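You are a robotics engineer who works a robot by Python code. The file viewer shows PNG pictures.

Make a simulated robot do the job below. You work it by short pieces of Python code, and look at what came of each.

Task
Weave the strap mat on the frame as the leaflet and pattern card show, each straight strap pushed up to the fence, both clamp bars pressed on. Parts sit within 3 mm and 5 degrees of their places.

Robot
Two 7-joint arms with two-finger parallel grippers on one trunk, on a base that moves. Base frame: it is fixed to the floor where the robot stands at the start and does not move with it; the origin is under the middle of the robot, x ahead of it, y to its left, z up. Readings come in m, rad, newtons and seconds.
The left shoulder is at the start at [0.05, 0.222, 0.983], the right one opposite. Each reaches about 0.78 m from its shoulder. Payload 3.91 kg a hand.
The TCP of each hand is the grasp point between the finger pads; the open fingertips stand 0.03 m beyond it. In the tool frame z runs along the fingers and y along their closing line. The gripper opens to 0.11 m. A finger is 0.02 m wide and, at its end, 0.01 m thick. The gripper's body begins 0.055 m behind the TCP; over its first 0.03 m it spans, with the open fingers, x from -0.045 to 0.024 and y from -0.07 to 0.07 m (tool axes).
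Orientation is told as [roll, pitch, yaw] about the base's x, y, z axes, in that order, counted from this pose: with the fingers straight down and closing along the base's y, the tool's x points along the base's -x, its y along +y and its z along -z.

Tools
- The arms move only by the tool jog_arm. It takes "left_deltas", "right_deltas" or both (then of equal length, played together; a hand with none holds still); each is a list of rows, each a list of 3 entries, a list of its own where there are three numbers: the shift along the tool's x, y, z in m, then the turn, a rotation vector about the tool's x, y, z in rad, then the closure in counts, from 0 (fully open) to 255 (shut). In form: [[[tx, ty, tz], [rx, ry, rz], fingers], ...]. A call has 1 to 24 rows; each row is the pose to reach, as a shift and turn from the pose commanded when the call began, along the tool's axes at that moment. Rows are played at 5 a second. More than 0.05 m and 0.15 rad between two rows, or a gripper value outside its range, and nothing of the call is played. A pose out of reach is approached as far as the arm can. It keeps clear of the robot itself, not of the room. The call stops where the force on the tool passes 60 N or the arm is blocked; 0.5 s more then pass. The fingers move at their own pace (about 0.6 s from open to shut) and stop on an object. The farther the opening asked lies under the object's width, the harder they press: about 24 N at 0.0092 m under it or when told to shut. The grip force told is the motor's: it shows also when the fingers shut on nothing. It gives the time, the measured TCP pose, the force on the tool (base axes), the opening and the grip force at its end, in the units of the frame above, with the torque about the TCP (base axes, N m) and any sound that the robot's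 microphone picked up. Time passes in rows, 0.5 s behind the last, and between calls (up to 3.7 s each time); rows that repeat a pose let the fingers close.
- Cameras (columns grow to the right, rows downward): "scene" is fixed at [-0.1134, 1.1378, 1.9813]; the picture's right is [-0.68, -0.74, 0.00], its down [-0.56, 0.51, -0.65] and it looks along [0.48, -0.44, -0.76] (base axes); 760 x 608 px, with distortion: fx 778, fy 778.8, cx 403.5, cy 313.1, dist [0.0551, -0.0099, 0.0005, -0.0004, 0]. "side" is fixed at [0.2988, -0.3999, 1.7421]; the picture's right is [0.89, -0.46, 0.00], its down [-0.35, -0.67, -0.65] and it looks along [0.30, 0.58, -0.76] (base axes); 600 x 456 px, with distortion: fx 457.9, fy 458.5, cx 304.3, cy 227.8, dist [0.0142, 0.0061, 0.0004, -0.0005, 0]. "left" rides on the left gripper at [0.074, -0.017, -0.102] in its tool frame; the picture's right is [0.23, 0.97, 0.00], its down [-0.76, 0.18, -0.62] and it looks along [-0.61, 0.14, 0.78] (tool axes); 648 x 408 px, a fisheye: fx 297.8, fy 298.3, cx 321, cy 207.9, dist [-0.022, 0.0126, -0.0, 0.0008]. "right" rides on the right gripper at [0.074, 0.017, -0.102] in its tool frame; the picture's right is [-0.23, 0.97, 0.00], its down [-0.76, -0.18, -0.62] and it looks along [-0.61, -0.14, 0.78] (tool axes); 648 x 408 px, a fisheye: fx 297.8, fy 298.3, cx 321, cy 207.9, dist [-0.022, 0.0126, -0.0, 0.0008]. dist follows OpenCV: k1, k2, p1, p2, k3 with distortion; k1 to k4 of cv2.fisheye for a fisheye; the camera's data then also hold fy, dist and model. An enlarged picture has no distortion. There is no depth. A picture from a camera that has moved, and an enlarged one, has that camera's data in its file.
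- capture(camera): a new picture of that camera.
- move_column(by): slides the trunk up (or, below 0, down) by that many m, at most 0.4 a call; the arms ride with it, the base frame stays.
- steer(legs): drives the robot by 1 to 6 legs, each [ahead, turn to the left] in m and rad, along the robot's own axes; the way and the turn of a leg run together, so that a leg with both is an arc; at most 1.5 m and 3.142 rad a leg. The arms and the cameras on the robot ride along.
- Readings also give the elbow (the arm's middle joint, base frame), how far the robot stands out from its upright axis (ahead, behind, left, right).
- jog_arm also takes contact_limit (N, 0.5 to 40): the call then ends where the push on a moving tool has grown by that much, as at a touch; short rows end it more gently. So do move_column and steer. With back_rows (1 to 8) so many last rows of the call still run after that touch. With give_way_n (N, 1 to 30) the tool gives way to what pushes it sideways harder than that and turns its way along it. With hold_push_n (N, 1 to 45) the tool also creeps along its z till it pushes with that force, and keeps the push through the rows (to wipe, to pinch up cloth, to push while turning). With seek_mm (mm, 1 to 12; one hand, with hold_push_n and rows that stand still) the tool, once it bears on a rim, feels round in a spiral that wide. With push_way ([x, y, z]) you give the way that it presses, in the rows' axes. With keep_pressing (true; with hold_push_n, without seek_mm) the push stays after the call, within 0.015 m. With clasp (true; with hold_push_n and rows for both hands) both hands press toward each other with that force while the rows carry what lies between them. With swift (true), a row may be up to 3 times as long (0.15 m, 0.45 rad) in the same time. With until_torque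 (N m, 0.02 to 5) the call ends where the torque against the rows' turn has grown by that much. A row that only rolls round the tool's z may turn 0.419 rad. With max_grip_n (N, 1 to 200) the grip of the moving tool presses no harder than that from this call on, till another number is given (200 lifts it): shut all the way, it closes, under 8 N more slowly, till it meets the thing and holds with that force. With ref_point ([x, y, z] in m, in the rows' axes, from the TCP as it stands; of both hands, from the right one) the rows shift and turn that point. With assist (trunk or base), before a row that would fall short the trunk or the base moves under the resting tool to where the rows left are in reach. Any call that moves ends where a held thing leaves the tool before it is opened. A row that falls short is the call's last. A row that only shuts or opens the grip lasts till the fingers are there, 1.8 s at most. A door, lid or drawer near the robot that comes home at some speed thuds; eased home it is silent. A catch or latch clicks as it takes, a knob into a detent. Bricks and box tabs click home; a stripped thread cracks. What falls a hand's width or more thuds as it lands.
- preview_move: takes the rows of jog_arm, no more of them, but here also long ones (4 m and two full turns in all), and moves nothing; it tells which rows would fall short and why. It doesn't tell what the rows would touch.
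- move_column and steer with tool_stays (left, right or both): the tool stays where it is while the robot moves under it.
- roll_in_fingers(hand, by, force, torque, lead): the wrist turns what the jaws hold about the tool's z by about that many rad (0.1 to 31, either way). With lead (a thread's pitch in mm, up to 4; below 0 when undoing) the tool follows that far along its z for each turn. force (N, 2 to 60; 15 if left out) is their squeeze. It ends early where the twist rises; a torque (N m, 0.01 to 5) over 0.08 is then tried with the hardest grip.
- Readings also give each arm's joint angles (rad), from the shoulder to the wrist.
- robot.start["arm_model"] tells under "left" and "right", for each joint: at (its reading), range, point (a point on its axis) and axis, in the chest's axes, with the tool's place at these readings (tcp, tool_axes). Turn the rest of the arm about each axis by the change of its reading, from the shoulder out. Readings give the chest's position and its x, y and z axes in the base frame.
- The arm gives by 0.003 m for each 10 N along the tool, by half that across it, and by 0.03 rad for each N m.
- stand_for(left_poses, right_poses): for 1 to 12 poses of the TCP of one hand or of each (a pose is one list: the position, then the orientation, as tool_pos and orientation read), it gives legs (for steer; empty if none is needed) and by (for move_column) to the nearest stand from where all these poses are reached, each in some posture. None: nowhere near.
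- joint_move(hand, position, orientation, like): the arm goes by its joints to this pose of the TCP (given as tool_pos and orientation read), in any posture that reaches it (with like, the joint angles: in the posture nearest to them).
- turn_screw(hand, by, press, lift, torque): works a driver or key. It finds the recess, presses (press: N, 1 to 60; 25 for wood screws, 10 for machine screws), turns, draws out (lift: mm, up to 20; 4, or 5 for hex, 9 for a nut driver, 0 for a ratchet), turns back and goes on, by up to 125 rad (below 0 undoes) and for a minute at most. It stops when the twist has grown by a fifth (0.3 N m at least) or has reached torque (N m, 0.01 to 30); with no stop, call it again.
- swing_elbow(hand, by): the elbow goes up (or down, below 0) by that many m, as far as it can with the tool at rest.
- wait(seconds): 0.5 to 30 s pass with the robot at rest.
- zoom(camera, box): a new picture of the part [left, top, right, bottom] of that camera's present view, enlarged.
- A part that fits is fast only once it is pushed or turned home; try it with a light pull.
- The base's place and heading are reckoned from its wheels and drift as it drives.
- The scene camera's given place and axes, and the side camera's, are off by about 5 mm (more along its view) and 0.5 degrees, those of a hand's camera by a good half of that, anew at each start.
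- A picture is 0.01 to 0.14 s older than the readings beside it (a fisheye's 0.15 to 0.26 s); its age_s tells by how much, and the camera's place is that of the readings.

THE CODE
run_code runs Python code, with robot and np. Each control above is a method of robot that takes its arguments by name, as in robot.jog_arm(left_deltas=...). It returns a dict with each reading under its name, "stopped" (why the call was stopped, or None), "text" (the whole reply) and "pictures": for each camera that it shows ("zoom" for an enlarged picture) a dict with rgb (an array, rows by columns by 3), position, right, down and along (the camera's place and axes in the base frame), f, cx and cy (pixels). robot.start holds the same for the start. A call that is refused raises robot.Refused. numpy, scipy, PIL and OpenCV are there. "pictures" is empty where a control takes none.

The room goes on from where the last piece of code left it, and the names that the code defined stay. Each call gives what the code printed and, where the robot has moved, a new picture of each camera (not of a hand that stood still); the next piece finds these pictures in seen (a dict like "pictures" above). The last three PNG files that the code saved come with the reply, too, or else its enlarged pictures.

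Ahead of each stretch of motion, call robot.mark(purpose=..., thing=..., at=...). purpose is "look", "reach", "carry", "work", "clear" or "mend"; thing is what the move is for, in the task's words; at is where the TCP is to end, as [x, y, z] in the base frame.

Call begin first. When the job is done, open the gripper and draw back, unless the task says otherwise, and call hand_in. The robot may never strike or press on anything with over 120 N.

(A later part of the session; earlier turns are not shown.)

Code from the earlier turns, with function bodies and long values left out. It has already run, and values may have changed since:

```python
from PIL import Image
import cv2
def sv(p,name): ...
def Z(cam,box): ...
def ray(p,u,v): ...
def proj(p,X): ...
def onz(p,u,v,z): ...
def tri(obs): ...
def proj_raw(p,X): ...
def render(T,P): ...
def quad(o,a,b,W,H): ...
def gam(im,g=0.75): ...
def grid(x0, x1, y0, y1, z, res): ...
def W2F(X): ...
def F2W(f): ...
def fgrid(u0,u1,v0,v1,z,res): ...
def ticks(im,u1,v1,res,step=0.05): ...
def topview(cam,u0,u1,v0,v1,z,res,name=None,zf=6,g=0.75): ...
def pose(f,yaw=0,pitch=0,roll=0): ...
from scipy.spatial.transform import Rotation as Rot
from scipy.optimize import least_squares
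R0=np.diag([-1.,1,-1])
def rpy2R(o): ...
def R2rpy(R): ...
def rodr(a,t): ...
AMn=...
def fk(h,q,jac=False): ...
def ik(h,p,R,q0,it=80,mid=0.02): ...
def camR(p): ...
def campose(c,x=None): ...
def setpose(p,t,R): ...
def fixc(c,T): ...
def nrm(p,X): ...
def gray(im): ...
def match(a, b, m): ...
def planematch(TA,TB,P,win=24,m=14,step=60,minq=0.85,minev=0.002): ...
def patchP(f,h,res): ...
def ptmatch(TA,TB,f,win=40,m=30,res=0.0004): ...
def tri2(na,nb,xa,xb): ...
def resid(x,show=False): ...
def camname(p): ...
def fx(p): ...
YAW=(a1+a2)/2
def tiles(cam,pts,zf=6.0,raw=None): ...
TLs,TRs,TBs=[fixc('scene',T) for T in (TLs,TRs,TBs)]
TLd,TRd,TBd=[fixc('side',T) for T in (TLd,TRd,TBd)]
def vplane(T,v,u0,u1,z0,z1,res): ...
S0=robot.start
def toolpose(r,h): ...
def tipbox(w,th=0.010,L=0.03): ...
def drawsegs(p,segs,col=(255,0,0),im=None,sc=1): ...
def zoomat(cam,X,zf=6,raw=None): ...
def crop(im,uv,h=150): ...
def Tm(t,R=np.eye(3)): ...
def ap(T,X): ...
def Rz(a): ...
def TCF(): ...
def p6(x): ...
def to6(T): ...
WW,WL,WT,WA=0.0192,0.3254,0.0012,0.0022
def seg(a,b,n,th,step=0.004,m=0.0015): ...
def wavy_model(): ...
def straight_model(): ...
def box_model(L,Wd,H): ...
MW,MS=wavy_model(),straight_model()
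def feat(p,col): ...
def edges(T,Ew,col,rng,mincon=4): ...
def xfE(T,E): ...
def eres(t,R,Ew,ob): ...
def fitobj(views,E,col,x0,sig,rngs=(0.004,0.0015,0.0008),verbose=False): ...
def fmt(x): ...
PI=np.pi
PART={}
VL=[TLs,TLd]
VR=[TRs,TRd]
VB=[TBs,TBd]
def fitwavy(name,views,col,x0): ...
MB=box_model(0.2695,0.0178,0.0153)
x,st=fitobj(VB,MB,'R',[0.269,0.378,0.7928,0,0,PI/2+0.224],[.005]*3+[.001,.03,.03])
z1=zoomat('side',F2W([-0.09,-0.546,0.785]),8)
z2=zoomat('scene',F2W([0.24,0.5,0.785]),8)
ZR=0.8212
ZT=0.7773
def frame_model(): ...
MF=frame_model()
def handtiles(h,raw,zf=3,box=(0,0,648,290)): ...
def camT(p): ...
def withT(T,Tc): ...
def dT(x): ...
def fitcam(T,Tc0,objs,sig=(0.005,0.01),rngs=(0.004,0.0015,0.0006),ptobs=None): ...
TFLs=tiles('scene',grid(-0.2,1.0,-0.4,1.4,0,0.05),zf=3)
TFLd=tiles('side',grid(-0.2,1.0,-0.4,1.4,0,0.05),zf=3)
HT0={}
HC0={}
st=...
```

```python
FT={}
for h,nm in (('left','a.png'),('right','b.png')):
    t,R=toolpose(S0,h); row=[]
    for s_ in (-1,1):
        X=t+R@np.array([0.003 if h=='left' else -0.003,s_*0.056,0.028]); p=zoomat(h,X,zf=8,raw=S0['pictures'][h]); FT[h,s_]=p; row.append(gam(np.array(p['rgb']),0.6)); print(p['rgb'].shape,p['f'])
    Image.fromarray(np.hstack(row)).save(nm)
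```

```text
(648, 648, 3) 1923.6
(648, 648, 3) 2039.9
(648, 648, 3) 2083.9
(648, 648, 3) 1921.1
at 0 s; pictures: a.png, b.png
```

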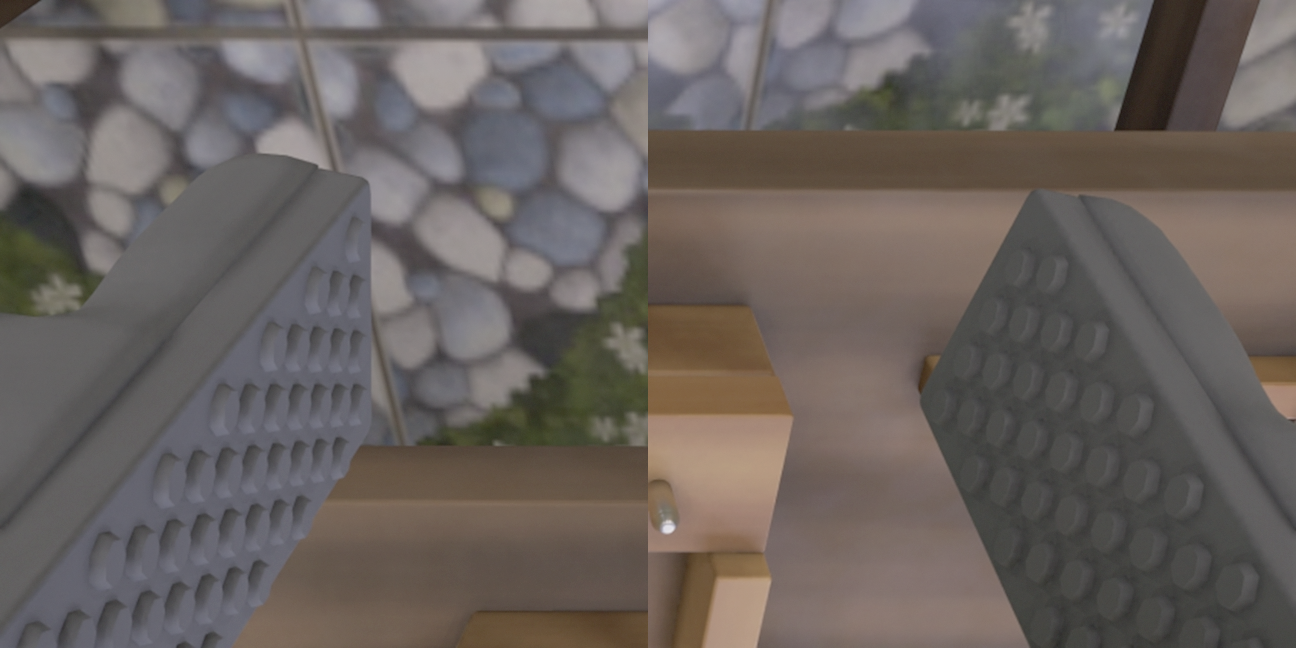

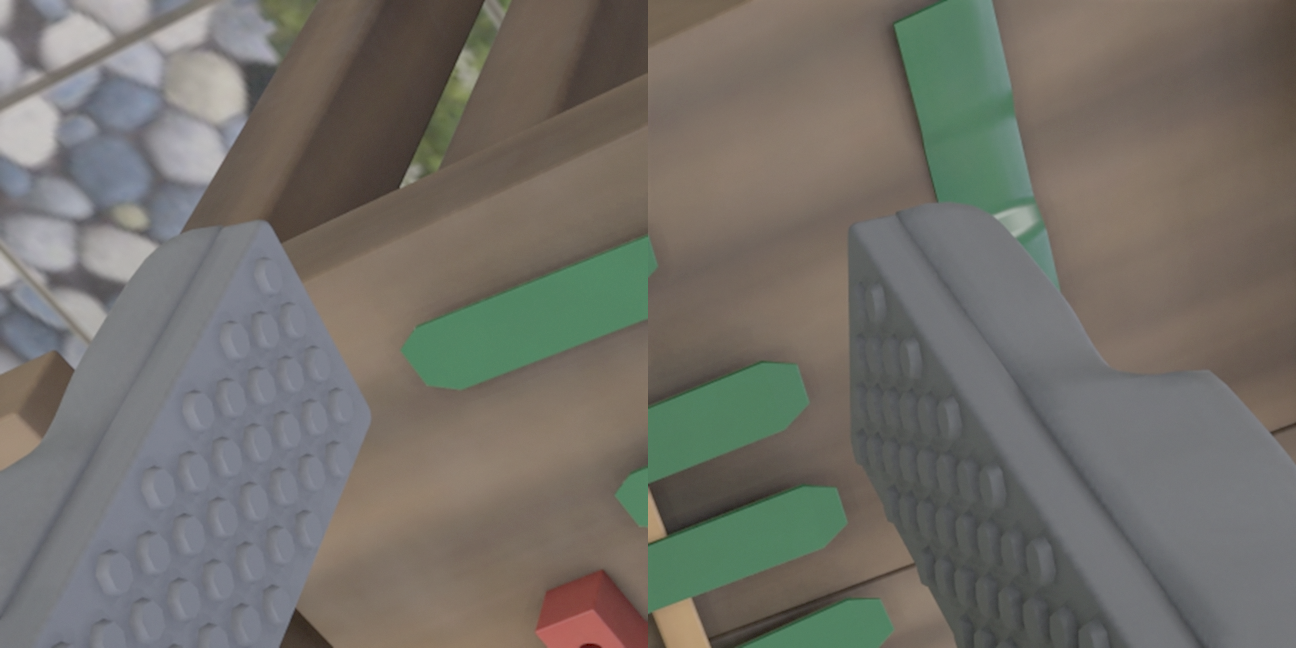

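```python
PADOBS={'left':[(FT['left',-1],0.1097,-1,1,369,179),(FT['left',-1],0.1097,-1,-1,371,418),(FT['left',1],0.1097,1,1,385,189),(FT['left',1],0.1097,1,-1,272,401)],
        'right':[(FT['right',-1],0.11,-1,1,267,219),(FT['right',-1],0.11,-1,-1,373,417),(FT['right',1],0.11,1,1,201,225),(FT['right',1],0.11,1,-1,204,452)]}
def Rtool(yaw): return Rz(yaw)@R0
def tochest(st,f,yaw):
    u,v,hd,zc=st; Rb=Rz(hd); return Rb.T@(np.array(f)-[u,v,zc]),Rb.T@Rtool(yaw)
rs_=np.random.RandomState(0)
def bestik(h,p,R,n=6):
    m=AMn[h]; best=None
    seeds=[np.array([0.9,1.3,0.3 if h=='left' else -0.3,1.4,0,0,0.])+np.r_[rs_.randn(4)*0.4,0,0,0] for _ in range(n)]
    out=[]
    for k,s in enumerate(seeds):
        s=m['at']+np.r_[rs_.randn(6)*0.3,0]; s[6]=rs_.uniform(-2.5,2.5)
        q,e,P=ik(h,p,R,np.clip(s,m['rng'][:,0]+.05,m['rng'][:,1]-.05))
        out.append((round(e,3),-np.min(np.minimum(q-m['rng'][:,0],m['rng'][:,1]-q)),k,q,P))
    out.sort(key=lambda a:a[:3]); return out[0]
def check(st,L):
    for h,n,f,yaw in L:
        p,R=tochest(st,f,yaw); e,mg,_,q,P=bestik(h,p,R)
        print(h[0],n.ljust(9),'err %.3f'%e,np.round(q,2),'elbow',np.round(P[3],2),'reach %.3f'%np.linalg.norm(P[5]-P[1]),'chest',np.round(p,2))
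L1=[('left','Gslant',[-0.035,0.333,0.815],0.1),('left','col1',[-0.0135,0.0945,0.851],0),('left','col1 180',[-0.0135,0.0945,0.851],PI),('left','Grack180',[0.009,0.387,0.82],PI),('left','Yodd',[-0.03,0.518,0.81],0),('left','col7',[-0.0135,-0.0675,0.851],0),
('right','Gnear',[-0.012,-0.195,0.81],0),('right','Gfar',[0.088,-0.586,0.81],0),('right','col6',[0.0135,-0.04,0.851],0),('right','barR',[0.035,-0.546,0.81],0),('right','barback',[0.156,0,0.86],PI/2),('right','barback-',[0.156,0,0.86],-PI/2),('right','barfront',[-0.156,0,0.86],PI/2),('right','barfront-',[-0.156,0,0.86],-PI/2),
('right','B1',[0.166,-0.495,0.818],PI/2),('right','B1-',[0.166,-0.495,0.818],-PI/2),('right','G4',[-0.178,-0.515,0.818],PI/2),('right','G4-',[-0.178,-0.515,0.818],-PI/2),('right','row1',[-0.1215,-0.14,0.85],PI/2),('right','row1-',[-0.1215,-0.14,0.85],-PI/2),('right','row10',[0.1215,-0.14,0.85],PI/2),('right','row10-',[0.1215,-0.14,0.85],-PI/2)]
print(W2F([0.0018,0.0006,0]))
check((-0.385,0.0,np.radians(15),0.983),L1)
print()
check((-0.36,0.0,np.radians(-40),0.983),[('left','barL',[0.269,0.378,0.81],-PI/2+0.224),('left','barL+',[0.269,0.378,0.81],PI/2+0.224),('left','W4',[0.347,0.394,0.807],-PI/2),('left','W4+',[0.347,0.394,0.807],PI/2),('left','back',[0.156,0,0.86],-PI/2)])
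```

```text
[-0.6928 -0.2417  0.    ]
l Gslant    err 0.000 [-0.88  2.38  0.74  1.89  1.97 -1.15  0.68] elbow [0.23 0.42 0.13] reach 0.375 chest [ 0.42  0.23 -0.17]
l col1      err 0.151 [-1.12  2.54  1.34  1.83  1.91 -1.36  1.21] elbow [0.28 0.38 0.11] reach 0.388 chest [ 0.38 -0.   -0.13]
l col1 180  err 0.151 [-1.12  2.54  1.34  1.83  1.91 -1.36 -1.93] elbow [0.28 0.38 0.11] reach 0.388 chest [ 0.38 -0.   -0.13]
l Grack180  err 0.000 [-1.    2.38  0.82  1.61  1.98 -1.25 -2.78] elbow [0.25 0.42 0.11] reach 0.434 chest [ 0.48  0.27 -0.16]
l Yodd      err 0.000 [-0.86  2.24  0.51  1.44  2.08 -1.2  -0.05] elbow [0.21 0.45 0.11] reach 0.466 chest [ 0.48  0.41 -0.17]
l col7      err 0.335 [-1.12  2.54  1.42  1.8   1.9  -1.29  1.55] elbow [0.28 0.38 0.11] reach 0.395 chest [ 0.34 -0.16 -0.13]
r Gnear     err 0.000 [ 1.33  1.36 -1.24  2.33 -1.54  1.67 -1.91] elbow [ 0.13 -0.51 -0.01] reach 0.268 chest [ 0.31 -0.28 -0.17]
r Gfar      err 0.000 [ 1.87  1.57 -1.81  1.01 -1.6   1.63  2.85] elbow [ 0.07 -0.52  0.  ] reach 0.532 chest [ 0.31 -0.69 -0.17]
r col6      err 0.000 [ 1.96  0.74 -1.82  2.05 -1.31  1.46 -1.62] elbow [ 0.27 -0.41  0.08] reach 0.339 chest [ 0.37 -0.14 -0.13]
r barR      err 0.080 [ 1.18  1.82 -1.25  1.45 -1.47  1.53 -2.97] elbow [ 0.   -0.52  0.03] reach 0.465 chest [ 0.26 -0.64 -0.17]
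r barback   err 0.000 [ 2.    0.42 -2.05  1.34 -1.11  1.4   2.61] elbow [ 0.31 -0.33  0.11] reach 0.484 chest [ 0.52 -0.14 -0.12]
r barback-  err 0.000 [ 1.86  0.47 -1.81  1.34 -1.3   1.53 -0.48] elbow [ 0.31 -0.34  0.07] reach 0.484 chest [ 0.52 -0.14 -0.12]
r barfront  err 0.000 [ 1.8   0.44 -1.45  2.41 -1.27  1.56 -2.46] elbow [ 0.32 -0.33  0.07] reach 0.246 chest [ 0.22 -0.06 -0.12]
r barfront- err 0.000 [ 1.81  0.44 -1.46  2.42 -1.27  1.55  0.67] elbow [ 0.32 -0.33  0.07] reach 0.246 chest [ 0.22 -0.06 -0.12]
r B1        err 0.000 [ 1.8   1.33 -1.8   1.   -1.52  1.6   1.49] elbow [ 0.14 -0.51  0.02] reach 0.534 chest [ 0.4  -0.62 -0.17]
r B1-       err 0.000 [ 1.71  1.33 -1.67  0.99 -1.56  1.62 -1.65] elbow [ 0.14 -0.51  0.01] reach 0.534 chest [ 0.4  -0.62 -0.17]
r G4        err 0.000 [ 1.53  0.51  1.48  2.08  1.55  1.68 -0.76] elbow [ 0.3  -0.38 -0.01] reach 0.330 chest [ 0.07 -0.55 -0.17]
r G4-       err 0.000 [ 1.75  2.52 -1.49  2.08 -1.61  1.8  -1.76] elbow [-0.18 -0.41 -0.04] reach 0.330 chest [ 0.07 -0.55 -0.17]
r row1      err 0.068 [ 2.55  1.11 -2.25  2.48 -1.18  1.35  2.97] elbow [ 0.14 -0.48  0.12] reach 0.227 chest [ 0.22 -0.2  -0.13]
r row1-     err 0.073 [ 1.9   1.2  -1.57  2.48 -1.25  1.61  0.16] elbow [ 0.17 -0.49  0.04] reach 0.227 chest [ 0.22 -0.2  -0.13]
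r row10     err 0.205 [ 1.61  0.95 -1.44  1.75 -1.52  1.73 -2.97] elbow [ 0.24 -0.45  0.01] reach 0.407 chest [ 0.45 -0.27 -0.13]
r row10-    err 0.000 [ 1.91  0.94 -1.84  1.73 -1.37  1.55 -0.54] elbow [ 0.23 -0.45  0.06] reach 0.409 chest [ 0.45 -0.27 -0.13]

l barL      err 0.000 [ 0.69  1.85 -0.98  1.18  1.87 -1.41 -1.27] elbow [0.02 0.51 0.06] reach 0.508 chest [ 0.24  0.69 -0.17]
l barL+     err 0.000 [ 0.51  1.88 -0.9   1.18  1.97 -1.35  1.85] elbow [0.02 0.51 0.07] reach 0.508 chest [ 0.24  0.69 -0.17]
l W4        err 0.000 [ 1.34  1.27 -0.71  0.31  0.93 -1.69 -1.9 ] elbow [ 0.15  0.5  -0.01] reach 0.585 chest [ 0.29  0.76 -0.18]
l W4+       err 0.000 [ 1.31  1.25 -0.57  0.31  0.82 -1.7   1.23] elbow [ 0.15  0.5  -0.01] reach 0.585 chest [ 0.29  0.76 -0.18]
l back      err 0.000 [-0.53  2.14  0.48  1.92  1.99 -1.3  -0.3 ] elbow [0.15 0.47 0.14] reach 0.368 chest [ 0.4   0.33 -0.12]
at 0 s; pictures: none, as the robot has not moved
```

```python
p=fixc('scene',Z('scene',[600,330,760,608])); im=gam(np.array(p['rgb']))
for y,col in ((0.17,(255,0,0)),):
    for z in [0.2,0.3,0.4,0.5,0.6,0.7]:
        for x in [-0.1,0,0.1,0.2,0.3]:
            uv=proj(p,[x,y,z]); cv2.circle(im,tuple(int(a) for a in uv),2,col,-1)
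        cv2.putText(im,str(z),tuple(int(a) for a in uv-[30,0]),0,0.45,(255,255,0),1)
Image.fromarray(im).save('a.png')
p=fixc('side',Z('side',[0,300,120,456])); sv(p,'b.png')
# table front edge
P=fgrid(-0.3,-0.15,-0.3,0.6,ZT,0.001); Image.fromarray(ticks(gam(render(tiles('scene',P[::20,::20],zf=3),P)),-0.15,0.6,0.001,0.05)).resize((1350,225)).save('c.png')
P=fgrid(-0.3,-0.1,0.2,0.5,ZT,0.0005); Image.fromarray(ticks(gam(render(tiles('scene',P[::20,::20],zf=3),P)),-0.1,0.5,0.0005,0.02)).save('c.png')
```

```text
at 0 s; pictures: a.png, b.png, c.png
```

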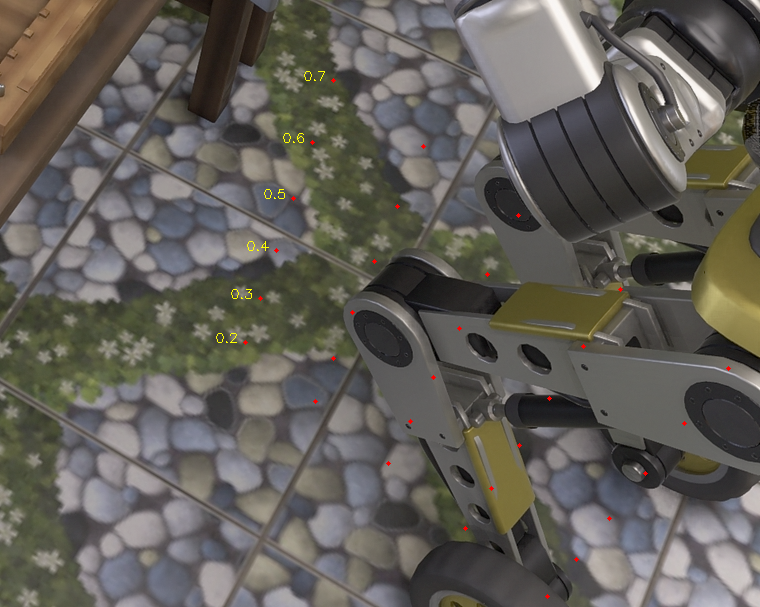

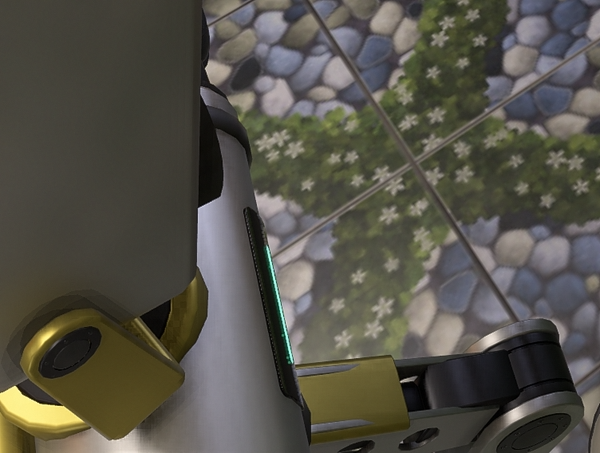

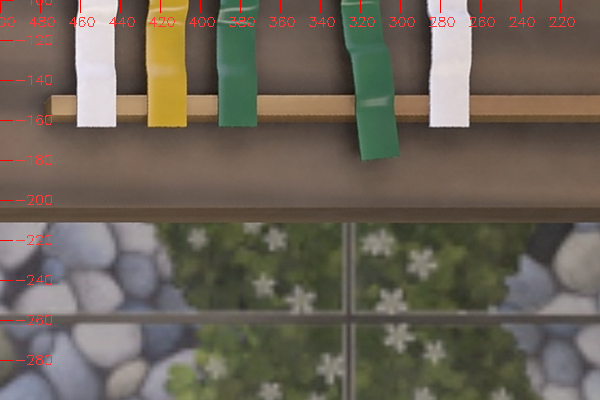

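```python
def simlegs(s,legs):
    u,v,h=s
    for L,a in legs:
        c=L*(np.sinc(a/2/np.pi)); u+=c*np.cos(h+a/2); v+=c*np.sin(h+a/2); h+=a
    return np.array([u,v,h])
s0=np.r_[W2F([0.0018,0.005,0])[:2],-YAW]; goal=np.array([-0.387,0.008,np.radians(15)])
mk=lambda x:[[0.05,x[0]],[x[1],0],[0.08,x[2]]]
s=least_squares(lambda x:simlegs(s0,mk(x))-goal,[1,0.3,-0.5]); legs=[[round(float(a),4) for a in l] for l in mk(s.x)]; print(legs)
robot.mark(purpose='reach',thing='green wavy strap',at=[float(a) for a in F2W([-0.035,0.332,0.815])])
r=robot.steer(legs=legs); print(r['text']); LAST=r
```

```text
[[0.05, 1.0217], [0.2707, 0.0], [0.08, -0.5289]]
time: 6.2
left_tool_pos: [0.3187, 0.7256, 1.0676]
left_orientation: [0.001, 0.0, 0.49]
left_contact_force: [0.5, -0.2, 1.2]
left_torque: [-0.01, -0.03, -0.05]
left_opening: 0.1097
left_grip_force: 0.1
left_joint angles: [0.26, 2.238, 0.314, 1.906, 2.414, -1.829, 0.473]
left_elbow: [0.0475, 0.7091, 1.1697]
right_tool_pos: [0.5907, 0.4987, 1.0797]
right_orientation: [0.0, 0.001, 0.491]
right_contact_force: [-0.6, 0.3, 0.6]
right_torque: [0.01, 0.01, 0.04]
right_opening: 0.11
right_grip_force: 0.0
right_joint angles: [2.105, 0.082, -1.328, 1.169, -1.15, 2.011, -1.894]
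right_elbow: [0.6155, 0.2422, 1.1381]
trunk travel left (down, up): [-0.225, 0.257]
robot x, y, heading: [0.2416, 0.3001, 0.491]
stands out: [0.448, 0.293, 0.526, 0.295]
chest position: [0.2392, 0.2998, 0.9831]
chest axes: [[0.8826, 0.4702, -0.0001], [-0.4702, 0.8826, 0.0001], [0.0001, 0.0, 1.0]]
at 6 s; pictures: scene, right, left, side
```

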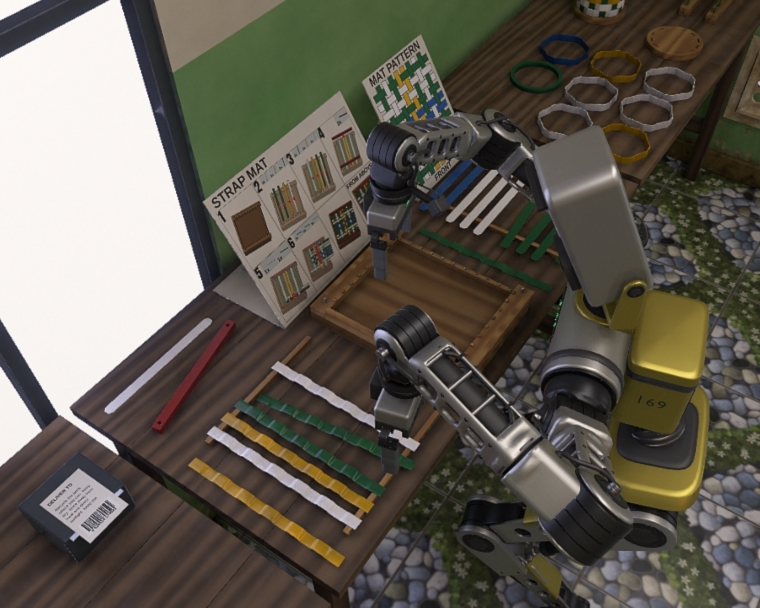

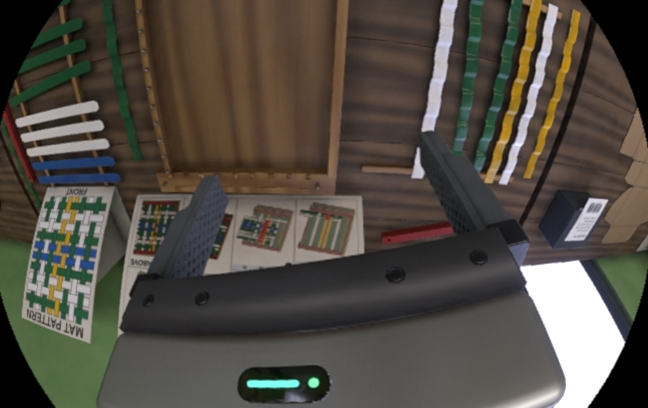

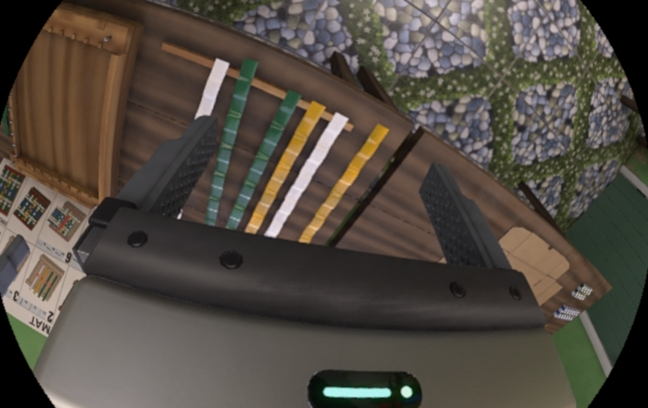

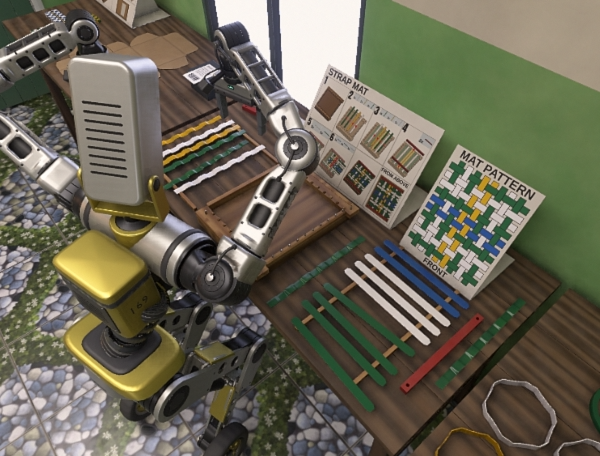

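```python
LOG=[]
STAND=1
def hv(h,zf=3,box=(20,0,628,250)): return handtiles(h,None,zf,box)
def logpose(h,r,T,Tc,sd,stand=None):
    LOG.append(dict(h=h,stand=STAND if stand is None else stand,Tr=Tm(*toolpose(r,h)),Tn=camT(T[0]),Tc=Tc,sd=sd))
for h in HC0: logpose(h,S0,HT0[h],HC0[h],np.ones(6)*0.5,0)
def overlay(T,Tc,objs,u0,u1,v0,v1,z,res,name):
    TT=withT(T,Tc) if Tc is not None else T; P=fgrid(u0,u1,v0,v1,z,res); im=gam(render(TT,P)); cam=TT[0]['position']
    for o in objs:
        Q=ap(TCF()@p6(o['x']),o['E'][:,:3]); Q=cam+(Q-cam)*((z-cam[2])/(Q[:,2]-cam[2]))[:,None]; f=W2F(Q)
        for a in f: cv2.circle(im,(int((v1-a[1])/res*16),int((u1-a[0])/res*16)),14,(255,0,0),-1,cv2.LINE_AA,4)
    im=ticks(im,u1,v1,res)
    if name: Image.fromarray(im).save(name)
    return im
HT1={};HC1={}
for h,objs,nm in (('left',['Wodd','Weven','Yeven','Grack','Gslant','Yodd','frame'],'a.png'),('right',['Wodd','Weven','Yeven','Grack','Gslant','Yodd','frame','Gnear','W1','W2','W3','B1','B2','G1','G2'],'b.png')):
    T=hv(h); HT1[h]=T; Tn=camT(T[0]); e0=[l for l in LOG if l['h']==h][0]
    Tc0=Tm([0.0005,0.006,-0.002])@Tn@np.linalg.inv(Tm([0.0005,0.006,-0.002])@e0['Tn'])@e0['Tc']
    Tc,st,sd=fitcam(T,Tc0,[PART[k] for k in objs],rngs=(0.009,0.006,0.003,0.0015,0.0007),sig=(0.01,0.01)); HC1[h]=Tc
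    print(h,st,sd); print(' shift vs predicted',(Tc[:3,3]-Tc0[:3,3])*1e3,'rot',Rot.from_matrix(Tc[:3,:3]@Tc0[:3,:3].T).as_rotvec()*1e3)
    print((np.linalg.inv(Tm(*toolpose(LAST,h)))@Tn)[:3,3])
    overlay(T,Tc,[PART[k] for k in objs],-0.2,0.2,-0.4 if h=='right' else 0.0,0.56,0.7907,0.0007,nm)
```

```text
left [(40, 41), (86, 86), (70, 90), (89, 91), (102, 102), (86, 86), (55, 99)] [0.0759 0.182  0.0561 0.439  0.1644 0.0816]
 shift vs predicted [-2.5899 -0.6537 -1.8582] rot [ 0.3148 -0.8912  5.3769]
[ 0.0725 -0.0154 -0.1041]
right [(95, 105), (69, 118), (63, 114), (65, 100), (87, 99), (91, 118), (76, 151), (113, 118), (99, 120), (95, 120), (86, 120), (90, 120), (92, 120), (98, 120), (92, 108)] [0.0442 0.0505 0.0285 0.134  0.0551 0.0411]
 shift vs predicted [-2.9234  2.51   -0.0822] rot [-1.3255 -0.3656  3.1537]
[ 0.0744  0.0168 -0.1022]
at 6 s; pictures: a.png, b.png
```

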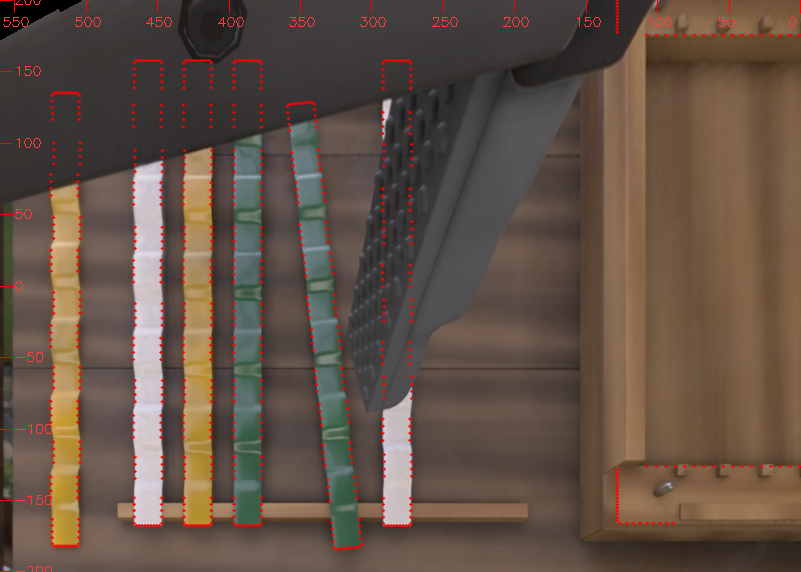

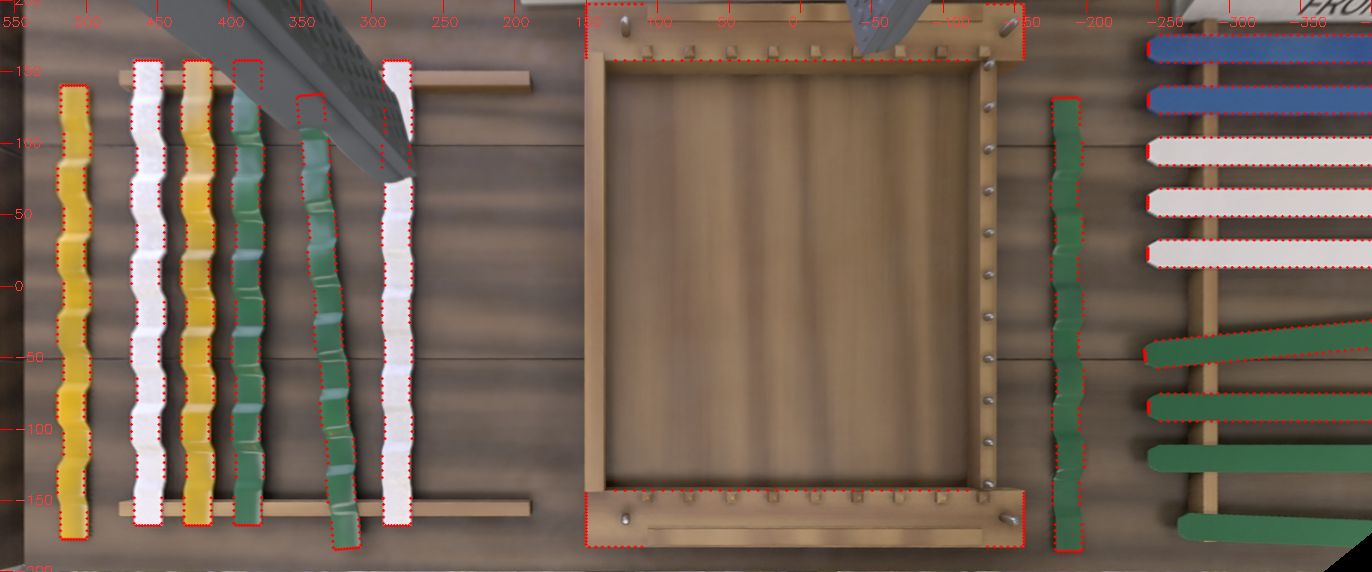

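```python
for h in HC1: logpose(h,LAST,HT1[h],HC1[h],np.ones(6)*0.2)
def nomX(h):
    s=-1 if h=='left' else 1
    Rs=np.mean([(np.linalg.inv(l['Tr'])@l['Tn'])[:3,:3] for l in LOG if l['h']==h],0); u,_,vt=np.linalg.svd(Rs)
    return Tm([0.074,s*0.017,-0.102],u@vt)
XN={h:nomX(h) for h in ('left','right')}
def v6(T): return np.r_[T[:3,3],Rot.from_matrix(T[:3,:3]).as_rotvec()]
inv=np.linalg.inv
HE={}; CB={}
def calib(show=True):
    stands=sorted(set(l['stand'] for l in LOG)); n=len(stands)
    def un(x):
        X={'left':XN['left']@dT(x[:6]),'right':XN['right']@dT(x[6:12])}
        cb={s:Tm([0.4,0.4,0])@Tm([x[15+3*i],x[16+3*i],x[14]],Rz(x[17+3*i]))@Tm([-0.4,-0.4,0]) for i,s in enumerate(stands)}
        return X,cb,x[12],x[13]
    def f(x,sh=False):
        X,cb,dl,hw=un(x); r=[x[:3]/0.004,x[3:6]/0.006,x[6:9]/0.004,x[9:12]/0.006,[(dl-0.0003)/0.0005,(hw-0.0095)/0.001]]
        for l in LOG:
            Tt=l['Tc']@inv(X[l['h']])
            for Tr in (l['Tr'],l['Tn']@inv(XN[l['h']])):
                e=v6(inv(cb[l['stand']]@Tr)@Tt); r.append(e/np.r_[np.hypot(0.8,l['sd'][:3]),np.hypot(1.2,l['sd'][3:])]*1e3)
                if sh: print(l['h'],l['stand'],np.round(e*1e3,1))
        for h in PADOBS:
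            for p,w,sy,sx,u,v in PADOBS[h]:
                Q=ap(inv(X[h]),[sx*hw,sy*(w/2+dl),0.03]); e=(Q[:2]/Q[2]-[(u-p['cx'])/p['f'],(v-p['cy'])/p['f']])*Q[2]; r.append(e/0.00012)
                if sh: print(h,w,sy,sx,np.round(e*1e3,2))
        return np.concatenate(r)
    s=least_squares(f,np.r_[np.zeros(12),0.0003,0.0095,np.zeros(1+3*n)],x_scale=0.001,loss='soft_l1')
    X,cb,dl,hw=un(s.x); HE.update(X); CB.update(cb)
    if show:
        f(s.x,show>1); sd=np.sqrt(np.diag(inv(s.jac.T@s.jac)))
        print({h:X[h][:3,3]*1e3 for h in X},'pad',dl*1e3,hw*1e3,'CB',s.x[14:]*1e3); print('sd',np.round(sd*1e3,2))
calib(2)
def toolF(h,Tc): return inv(TCF())@Tc@inv(HE[h])
def t6(T): return np.r_[T[:3,3],R2rpy(T[:3,:3])]
def Tp(p,yaw,pitch=0,roll=0): return Tm(np.array(p,float),rpy2R([roll,pitch,yaw]))
CUR={h:toolF(h,HC1[h]) for h in HC1}
for h in CUR: print(h,fmt(t6(CUR[h])))
def readF(r,h): return inv(TCF())@CB[STAND]@Tm(*toolpose(r,h))
def toB(p): return [float(a) for a in ap(inv(CB[STAND])@TCF(),p)]
print('base',ap(inv(TCF())@CB[1],np.r_[LAST['robot x, y, heading'][:2],0]),np.degrees(LAST['robot x, y, heading'][2]-YAW))
```

```text
left 0 [ 0.4 -0.3 -1.2 -0.1  1.6  0.1]
left 0 [ 0.4  0.1 -1.4 -0.1  0.6  1.6]
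right 0 [-0.8 -0.4  1.3 -0.9  0.4 -1.5]
right 0 [-0.1  0.7  0.4 -0.9 -0.2  0.4]
left 1 [-0.8 -0.4 -1.8  0.  -1.3  0.3]
left 1 [ 0.8 -1.9  0.4  0.  -0.3 -1.2]
right 1 [ 0.2  0.7  0.2  0.4 -0.5  1.7]
right 1 [-0.1  1.   0.5  0.4  0.1 -0.2]
left 0.1097 -1 1 [ 0.1  -0.05]
left 0.1097 -1 -1 [-0.01  0.61]
left 0.1097 1 1 [ 0.05 -0.04]
left 0.1097 1 -1 [-0.15 -0.04]
right 0.11 -1 1 [-0.06  0.09]
right 0.11 -1 -1 [-0.02 -0.02]
right 0.11 1 1 [0.02 0.09]
right 0.11 1 -1 [ 0.02 -0.35]
{'left': array([ 67.966 , -17.7124, -99.8198]), 'right': array([  78.6353,   20.0805, -104.876 ])} pad 0.48231174398565824 9.619768288758547 CB [-2.8525 -0.6492  6.8319  1.8855 -2.6357  8.0301  4.4903]
sd [0.16 0.27 1.29 0.82 0.92 0.94 0.18 0.23 1.37 0.66 0.99 1.   0.48 0.11 1.25 0.89 0.54 1.27 0.83 0.72 1.25]
left u -219.7 v 399.7 z 1066.5  rpy(mrad) 1.0 -1.3 263.3
right u -6.8 v 118.4 z 1076.6  rpy(mrad) -0.4 0.5 262.9
base [-0.3912  0.0026 -0.0029] 14.902332686736326
at 6 s; pictures: none, as the robot has not moved
```

```python
def chestF(r):
    Rc=np.array(r['chest axes']).T; return inv(TCF())@CB[STAND]@Tm(np.array(r['chest position']),Rot.from_matrix(Rc).as_matrix())
def ikF(h,T,q0,r=None):
    Tc=inv(chestF(r or LAST))@T; return ik(h,Tc[:3,3],Tc[:3,:3],q0)
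def cnt(w): return int(np.clip(round(255*(1-w/0.11)),0,255))
def chaikin(W,rad):
    # round the corners of a polyline (rows: x y z roll pitch yaw opening) 
    W=np.array(W,float); out=[W[0]]
    for i in range(1,len(W)-1):
        a,b,c=W[i-1],W[i],W[i+1]; la=max(np.linalg.norm((b-a)[:3]),1e-6); lc=max(np.linalg.norm((c-b)[:3]),1e-6)
        r_=rad[i-1] if np.ndim(rad) else rad
        p0=b+(a-b)*min(r_/la,0.5); p2=b+(c-b)*min(r_/lc,0.5)
        for t in np.linspace(0,1,12): out.append((1-t)**2*p0+2*t*(1-t)*b+t*t*p2)
    out.append(W[-1]); return np.array(out)
def path(W,rad=0.03,vmax=0.04,wmax=0.135,n=None,ease=0.6):
    D=chaikin(W,rad); d=np.diff(D,axis=0)
    c=np.maximum(np.linalg.norm(d[:,:3],axis=1)/vmax,np.linalg.norm(d[:,3:6],axis=1)/wmax)+1e-9; S=np.r_[0,np.cumsum(c)]
    def prof(n):
        k=np.arange(n)+0.5; m=np.minimum(k,n-k); w=np.minimum(1,(1-ease)*0.6+m*ease*0.55); return np.cumsum(w)
    if n is None:
        n=1
        while prof(n)[-1]<S[-1]: n+=1
    s=prof(n); s=s/s[-1]*S[-1]
    return np.stack([np.interp(s,S,D[:,j]) for j in range(D.shape[1])],1)
def torows(T0,Pth,grip=None):
    rows=[]; prev=np.zeros(3)
    for i,w in enumerate(Pth):
        T=inv(T0)@Tm(w[:3],rpy2R(w[3:6])); rv=Rot.from_matrix(T[:3,:3]).as_rotvec(); a=np.linalg.norm(rv)
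        if a>1e-6:
            alt=rv*(a-2*PI)/a
            if np.linalg.norm(alt-prev)<np.linalg.norm(rv-prev): rv=alt
        prev=rv; g=255 if w[6]<0.0005 else cnt(w[6])
        rows.append([[round(float(x),5) for x in T[:3,3]],[round(float(x),5) for x in rv],int(g)])
    return rows
def wp(p,yaw,op,pitch=0,roll=0): return np.r_[p,roll,pitch,yaw,op]
def here(h,op,yawnear=None):
    x=t6(CUR[h])
    if yawnear is not None: x[5]+=2*PI*round((yawnear-x[5])/(2*PI))
    return np.r_[x,op]
def grasp_wavy(name,s,flip=False,depth=0.0026):
    """tool pose (frame coords) for a grip on the crest at s along the strap's own x"""
    To=p6(PART[name]['x']); return To@Tm([s,0,WA-depth+0.03],Rtool(PI if flip else 0))
G1=grasp_wavy('Gslant',-0.0135); print(fmt(t6(G1)))
qL=np.array(LAST['left_joint angles'])
Tt=G1.copy(); Tt[2,3]+=0.09
for seed in ([1.5,1.3,-1.5,1.9,1.7,-1.5,0.3],[1.0,1.3,-0.8,1.9,1.9,-1.6,0.3],[2.0,1.3,-2,1.9,1.7,-1.5,0.3]):
    q,e,P=ikF('left',Tt,seed); print(np.round(q,2),e,P[3])
    Ch=chestF(LAST)
    print(np.round([np.r_[ap(Ch,fk('left',qL+(q-qL)*t)[0]),fk('left',qL+(q-qL)*t)[1][2,2]] for t in np.linspace(0,1,6)],3))
for n,T in (('col1',Tp([-0.0135,0.0945,0.86],0)),('col7',Tp([-0.0135,-0.0675,0.86],0)),('Yodd',Tp([-0.03,0.518,0.81],0))):
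    q2,e,P=ikF('left',T,[1.5,1.3,-1.5,1.9,1.7,-1.5,0.3]); print(n,np.round(q2,2),e,P[3])
G2=grasp_wavy('Gfar',0.0405); print(fmt(t6(G2)))
Pth=path([here('right',0.11),wp([0.03,-0.30,0.98],-1.2,0.07),wp(G2[:3,3]+[0,0,0.09],-PI+0.0127,0.04),wp(G2[:3,3]+[0,0,0.02],-PI+0.0127,0.034)],rad=[0.2,0.05],vmax=0.047,wmax=0.145); print(len(Pth))
print(robot.preview_move(right_deltas=torows(CUR['right'],Pth[1::2] if len(Pth)%2==0 else Pth[::2]))['text'])
```

```text
u -34.1 v 332.0 z 815.6  rpy(mrad) -0.3 36.1 101.2
[ 1.91  0.86 -1.65  1.75  1.85 -1.74  0.74] 9.351026544078122e-06 [0.248  0.4343 0.0694]
[[-0.221  0.401  1.066 -1.   ]
 [-0.23   0.459  1.019 -0.967]
 [-0.196  0.466  0.958 -0.906]
 [-0.134  0.428  0.916 -0.889]
 [-0.075  0.371  0.901 -0.945]
 [-0.034  0.332  0.906 -0.999]]
[ 1.83  0.86 -1.53  1.75  1.81 -1.8   0.76] 4.656884615145162e-05 [0.2524 0.4345 0.0543]
[[-0.221  0.401  1.066 -1.   ]
 [-0.231  0.459  1.02  -0.971]
 [-0.199  0.469  0.959 -0.918]
 [-0.139  0.435  0.916 -0.902]
 [-0.078  0.378  0.901 -0.951]
 [-0.034  0.332  0.906 -0.999]]
[ 2.    0.85 -1.76  1.75  1.89 -1.68  0.73] 1.124318302552676e-06 [0.2436 0.4329 0.0843]
[[-0.221  0.401  1.066 -1.   ]
 [-0.23   0.459  1.017 -0.962]
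 [-0.193  0.463  0.956 -0.893]
 [-0.129  0.421  0.916 -0.875]
 [-0.072  0.363  0.901 -0.939]
 [-0.034  0.332  0.906 -0.999]]
col1 [ 1.8   0.24 -1.61  1.69  1.8  -1.56  1.18] 7.571010222352324e-06 [0.3362 0.2731 0.0672]
col7 [ 1.8  -0.28 -1.57  1.27  1.8  -1.58  1.29] 4.491455154758308e-06 [0.3232 0.1207 0.0634]
Yodd [ 1.6   1.09 -1.54  1.41  1.58 -1.62  0.06] 4.050945785125112e-07 [0.2063 0.4762 0.0049]
u 88.2 v -586.1 z 810.2  rpy(mrad) 0.4 0.0 -3128.9
27
right hand would fall short: row 8, 9, 10, 11, 12 (row 8: joint 1, 6 at its end (1 is at the shoulder); short by 0.01 m and 0.052 rad; another posture of the arm reaches the last pose; with assist the robot looks for a place from which the rows are in reach)
at 6 s; pictures: scene, side
```

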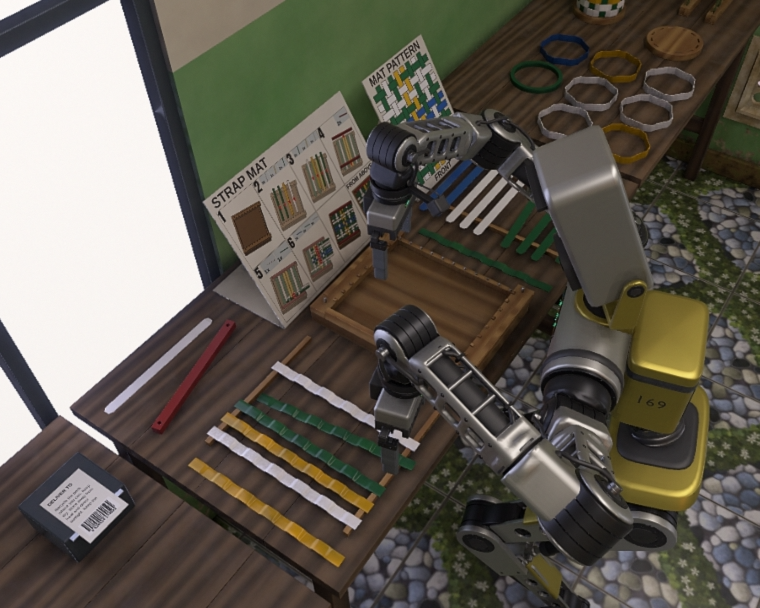

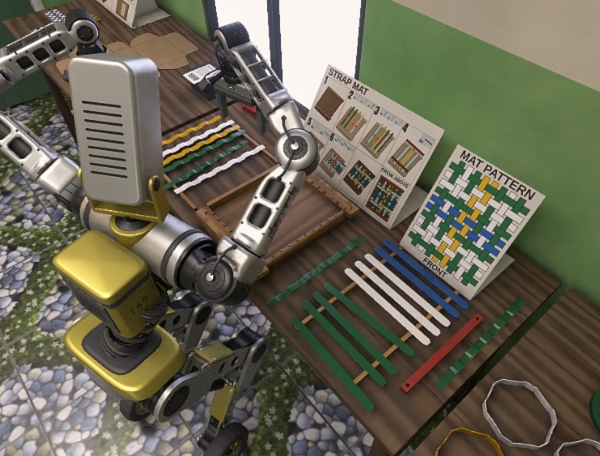

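```python
qR=np.array(LAST['right_joint angles'])
def ik2(h,T,q0,r=None):
    Tc=inv(chestF(r or LAST))@T; return ik(h,Tc[:3,3],Tc[:3,:3],q0,mid=0)
Tt2=G2.copy(); Tt2[2,3]+=0.09
for seed in ([1.0,1.45,-1.0,1.0,-1.5,1.7,-0.3],[1.5,1.45,-1.4,1.0,-1.5,1.7,-0.3],[0.6,1.4,-0.5,1.0,-1.5,1.7,-0.3]):
    q,e,P=ik2('right',Tt2,seed); print(np.round(q,2),e,P[3])
    print(np.round([np.r_[ap(Ch,fk('right',qR+(q-qR)*t)[0]),fk('right',qR+(q-qR)*t)[1][2,2],ap(Ch,fk('right',qR+(q-qR)*t,True)[3][5])] for t in np.linspace(0,1,6)],3))
```

```text
[ 1.4   1.41 -0.81  0.84 -2.01  1.98 -0.42] 0.001201064042876358 [ 0.1137 -0.5135  0.0031]
[[-0.007  0.118  1.076 -1.    -0.008  0.118  1.266]
 [ 0.103  0.029  1.07  -0.985  0.106 -0.004  1.258]
 [ 0.186 -0.101  1.033 -0.967  0.182 -0.15   1.216]
 [ 0.218 -0.261  0.977 -0.969  0.206 -0.306  1.161]
 [ 0.185 -0.43   0.925 -0.987  0.172 -0.458  1.113]
 [ 0.089 -0.586  0.9   -1.     0.088 -0.586  1.09 ]]
[ 1.74  1.44 -1.28  0.84 -1.87  1.92 -0.4 ] 2.4952211802123504e-13 [ 0.1065 -0.5146  0.0157]
[[-0.007  0.118  1.076 -1.    -0.008  0.118  1.266]
 [ 0.104  0.022  1.078 -0.992  0.099 -0.002  1.266]
 [ 0.183 -0.112  1.053 -0.982  0.17  -0.145  1.239]
 [ 0.213 -0.271  1.007 -0.983  0.194 -0.3    1.194]
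 [ 0.182 -0.436  0.952 -0.993  0.166 -0.452  1.14 ]
 [ 0.088 -0.586  0.9   -1.     0.088 -0.586  1.09 ]]
[ 1.33  1.4  -0.7   0.84 -2.06  1.98 -0.43] 0.0069364874427209735 [ 0.1161 -0.513  -0.0006]
[[-0.007  0.118  1.076 -1.    -0.008  0.118  1.266]
 [ 0.103  0.031  1.07  -0.983  0.108 -0.004  1.256]
 [ 0.187 -0.099  1.03  -0.961  0.185 -0.151  1.212]
 [ 0.22  -0.259  0.972 -0.963  0.208 -0.308  1.155]
 [ 0.187 -0.43   0.92  -0.985  0.172 -0.459  1.107]
 [ 0.092 -0.588  0.9   -1.     0.088 -0.586  1.09 ]]
at 6 s; pictures: none, as the robot has not moved
```

```python
def prev(h,W,dz=0,T0=None):
    W=np.array(W,float); W[:,2]-=dz
    try: return robot.preview_move(**{h+'_deltas':torows(CUR[h] if T0 is None else T0,W)})['text']
    except robot.Refused as e: return 'REFUSED '+str(e)
tour=[wp([-0.02,-0.15,0.94],-0.7,0.05),wp([0.03,-0.40,0.89],-1.9,0.04),wp([0.088,-0.586,0.86],-PI,0.034),wp([0.088,-0.586,0.81],-PI,0.034),wp([0.088,-0.586,0.87],-PI,0.0),wp([-0.02,-0.45,0.89],-2.0,0.0),wp([-0.02,-0.2,0.89],-0.8,0.0),wp([-0.04,0.04,0.87],0,0.0),wp([-0.04,0.04,0.85],0,0.0),
      wp([-0.012,-0.195,0.87],0,0.03),wp([-0.012,-0.195,0.81],0,0.03),wp([0.0135,-0.0945,0.87],0,0.0),wp([0.035,-0.546,0.87],-PI,0.0),wp([0.035,-0.546,0.81],-PI,0.0),wp([-0.05,-0.3,0.9],-2.2,0.0),wp([-0.156,0,0.88],-PI/2,0.0),wp([-0.156,0,0.855],-PI/2,0.0)]
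for dz in (0,0.05,0.1,0.15,0.2): print(dz,prev('right',tour,dz))
```

```text
0 right hand would fall short: row 13, 14, 15, 16 (row 13: joint 7 at its end (1 is at the shoulder); short by 0.32 m and 2.234 rad; another posture of the arm reaches the last pose; with assist the robot looks for a place from which the rows are in reach)
0.05 right hand would fall short: row 13, 14, 15, 16, 17 (row 13: joint 7 at its end (1 is at the shoulder); short by 0.322 m and 2.251 rad; another posture of the arm reaches the last pose; with assist the robot looks for a place from which the rows are in reach)
0.1 right hand would fall short: row 13, 14, 15, 16, 17 (row 13: joint 7 at its end (1 is at the shoulder); short by 0.322 m and 2.234 rad; another posture of the arm reaches the last pose; with assist the robot looks for a place from which the rows are in reach)
0.15 right hand would fall short: row 13, 14, 15, 16, 17 (row 13: joint 7 at its end (1 is at the shoulder); short by 0.319 m and 2.234 rad; another posture of the arm reaches the last pose; with assist the robot looks for a place from which the rows are in reach)
0.2 right hand would fall short: row 13, 14, 15, 16 (row 13: joint 3, 7 at its end (1 is at the shoulder); short by 0.314 m and 2.182 rad; another posture of the arm reaches the last pose; with assist the robot looks for a place from which the rows are in reach)
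at 6 s; pictures: scene, side
```

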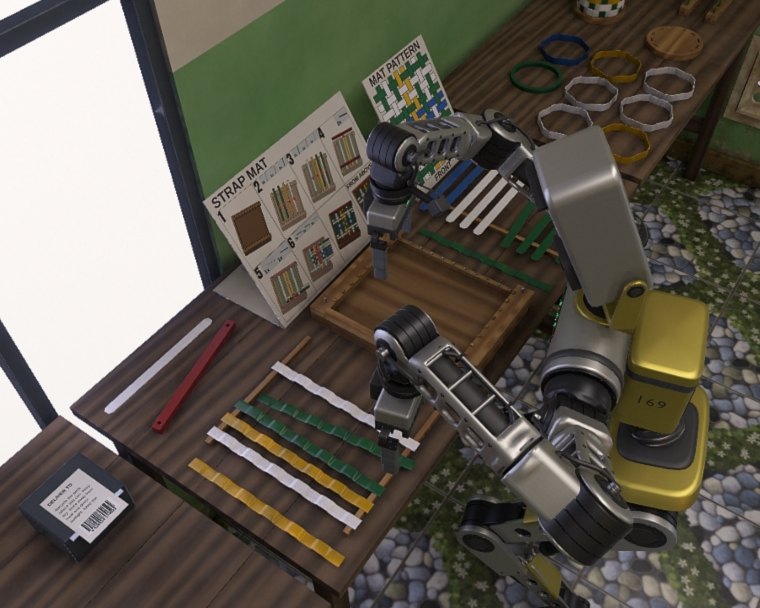

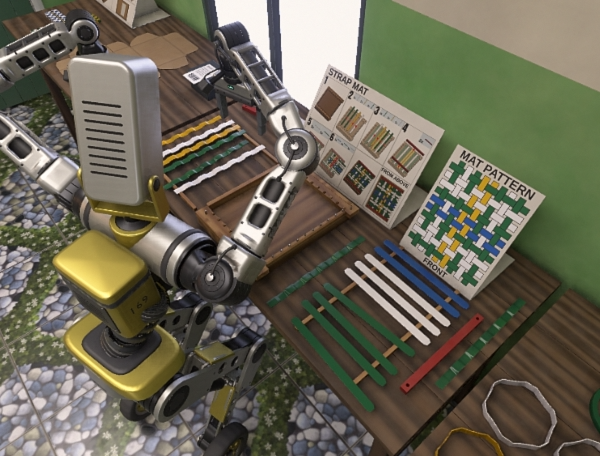

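```python
tour2=tour[:12]+[wp([0.02,-0.33,0.87],-1.6,0.0)]+tour[12:]
for dz in (0,0.08,0.15): print(dz,prev('right',tour2,dz))
tourL=[wp([-0.12,0.37,0.93],0.15,0.05),wp([-0.034,0.332,0.815],0.1,0.03),wp([-0.034,0.332,0.87],0.1,0.0),wp([-0.0135,0.0945,0.87],0,0),wp([-0.0135,0.0945,0.85],0,0),wp([-0.03,0.518,0.86],0,0),wp([-0.03,0.518,0.81],0,0),wp([-0.0135,-0.0135,0.86],0,0),wp([-0.018,0.282,0.82],0,0),wp([-0.0135,-0.0675,0.86],0,0),wp([-0.0135,-0.0675,0.85],0,0)]
for dz in (0,0.08,0.15): print(dz,prev('left',tourL,dz))
```

```text
0 right hand would fall short: row 17 (row 17: joint 4 at its end (1 is at the shoulder); short by 0.17 m and 0.332 rad; another posture of the arm reaches the last pose; with assist the robot looks for a place from which the rows are in reach)
0.08 right hand would fall short: row 17, 18 (row 17: joint 4 at its end (1 is at the shoulder); short by 0.252 m and 0.506 rad; another posture of the arm reaches the last pose; with assist the robot looks for a place from which the rows are in reach)
0.15 right hand would fall short: row 17, 18 (row 17: joint 4 at its end (1 is at the shoulder); short by 0.246 m and 0.489 rad; another posture of the arm reaches the last pose; with assist the robot looks for a place from which the rows are in reach)
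0 left hand would fall short: row 4, 5, 6, 8, 9, 10, 11 (row 4: the arm would meet the other arm; short by 0.124 m and 0.052 rad; another posture of the arm reaches the last pose; with assist the robot looks for a place from which the rows are in reach)
0.08 left hand would fall short: row 4, 5, 6, 8, 9, 10, 11 (row 4: joint 1, 2 at its end (1 is at the shoulder); short by 0.135 m and 0.052 rad; another posture of the arm reaches the last pose; with assist the robot looks for a place from which the rows are in reach)
0.15 left hand would fall short: row 2, 4, 5, 6, 8, 9, 10, 11 (row 2: joint 1, 2 at its end (1 is at the shoulder); short by 0.009 m and 0.0 rad; another posture of the arm reaches the last pose; with assist the robot looks for a place from which the rows are in reach)
at 6 s; pictures: scene, side
```

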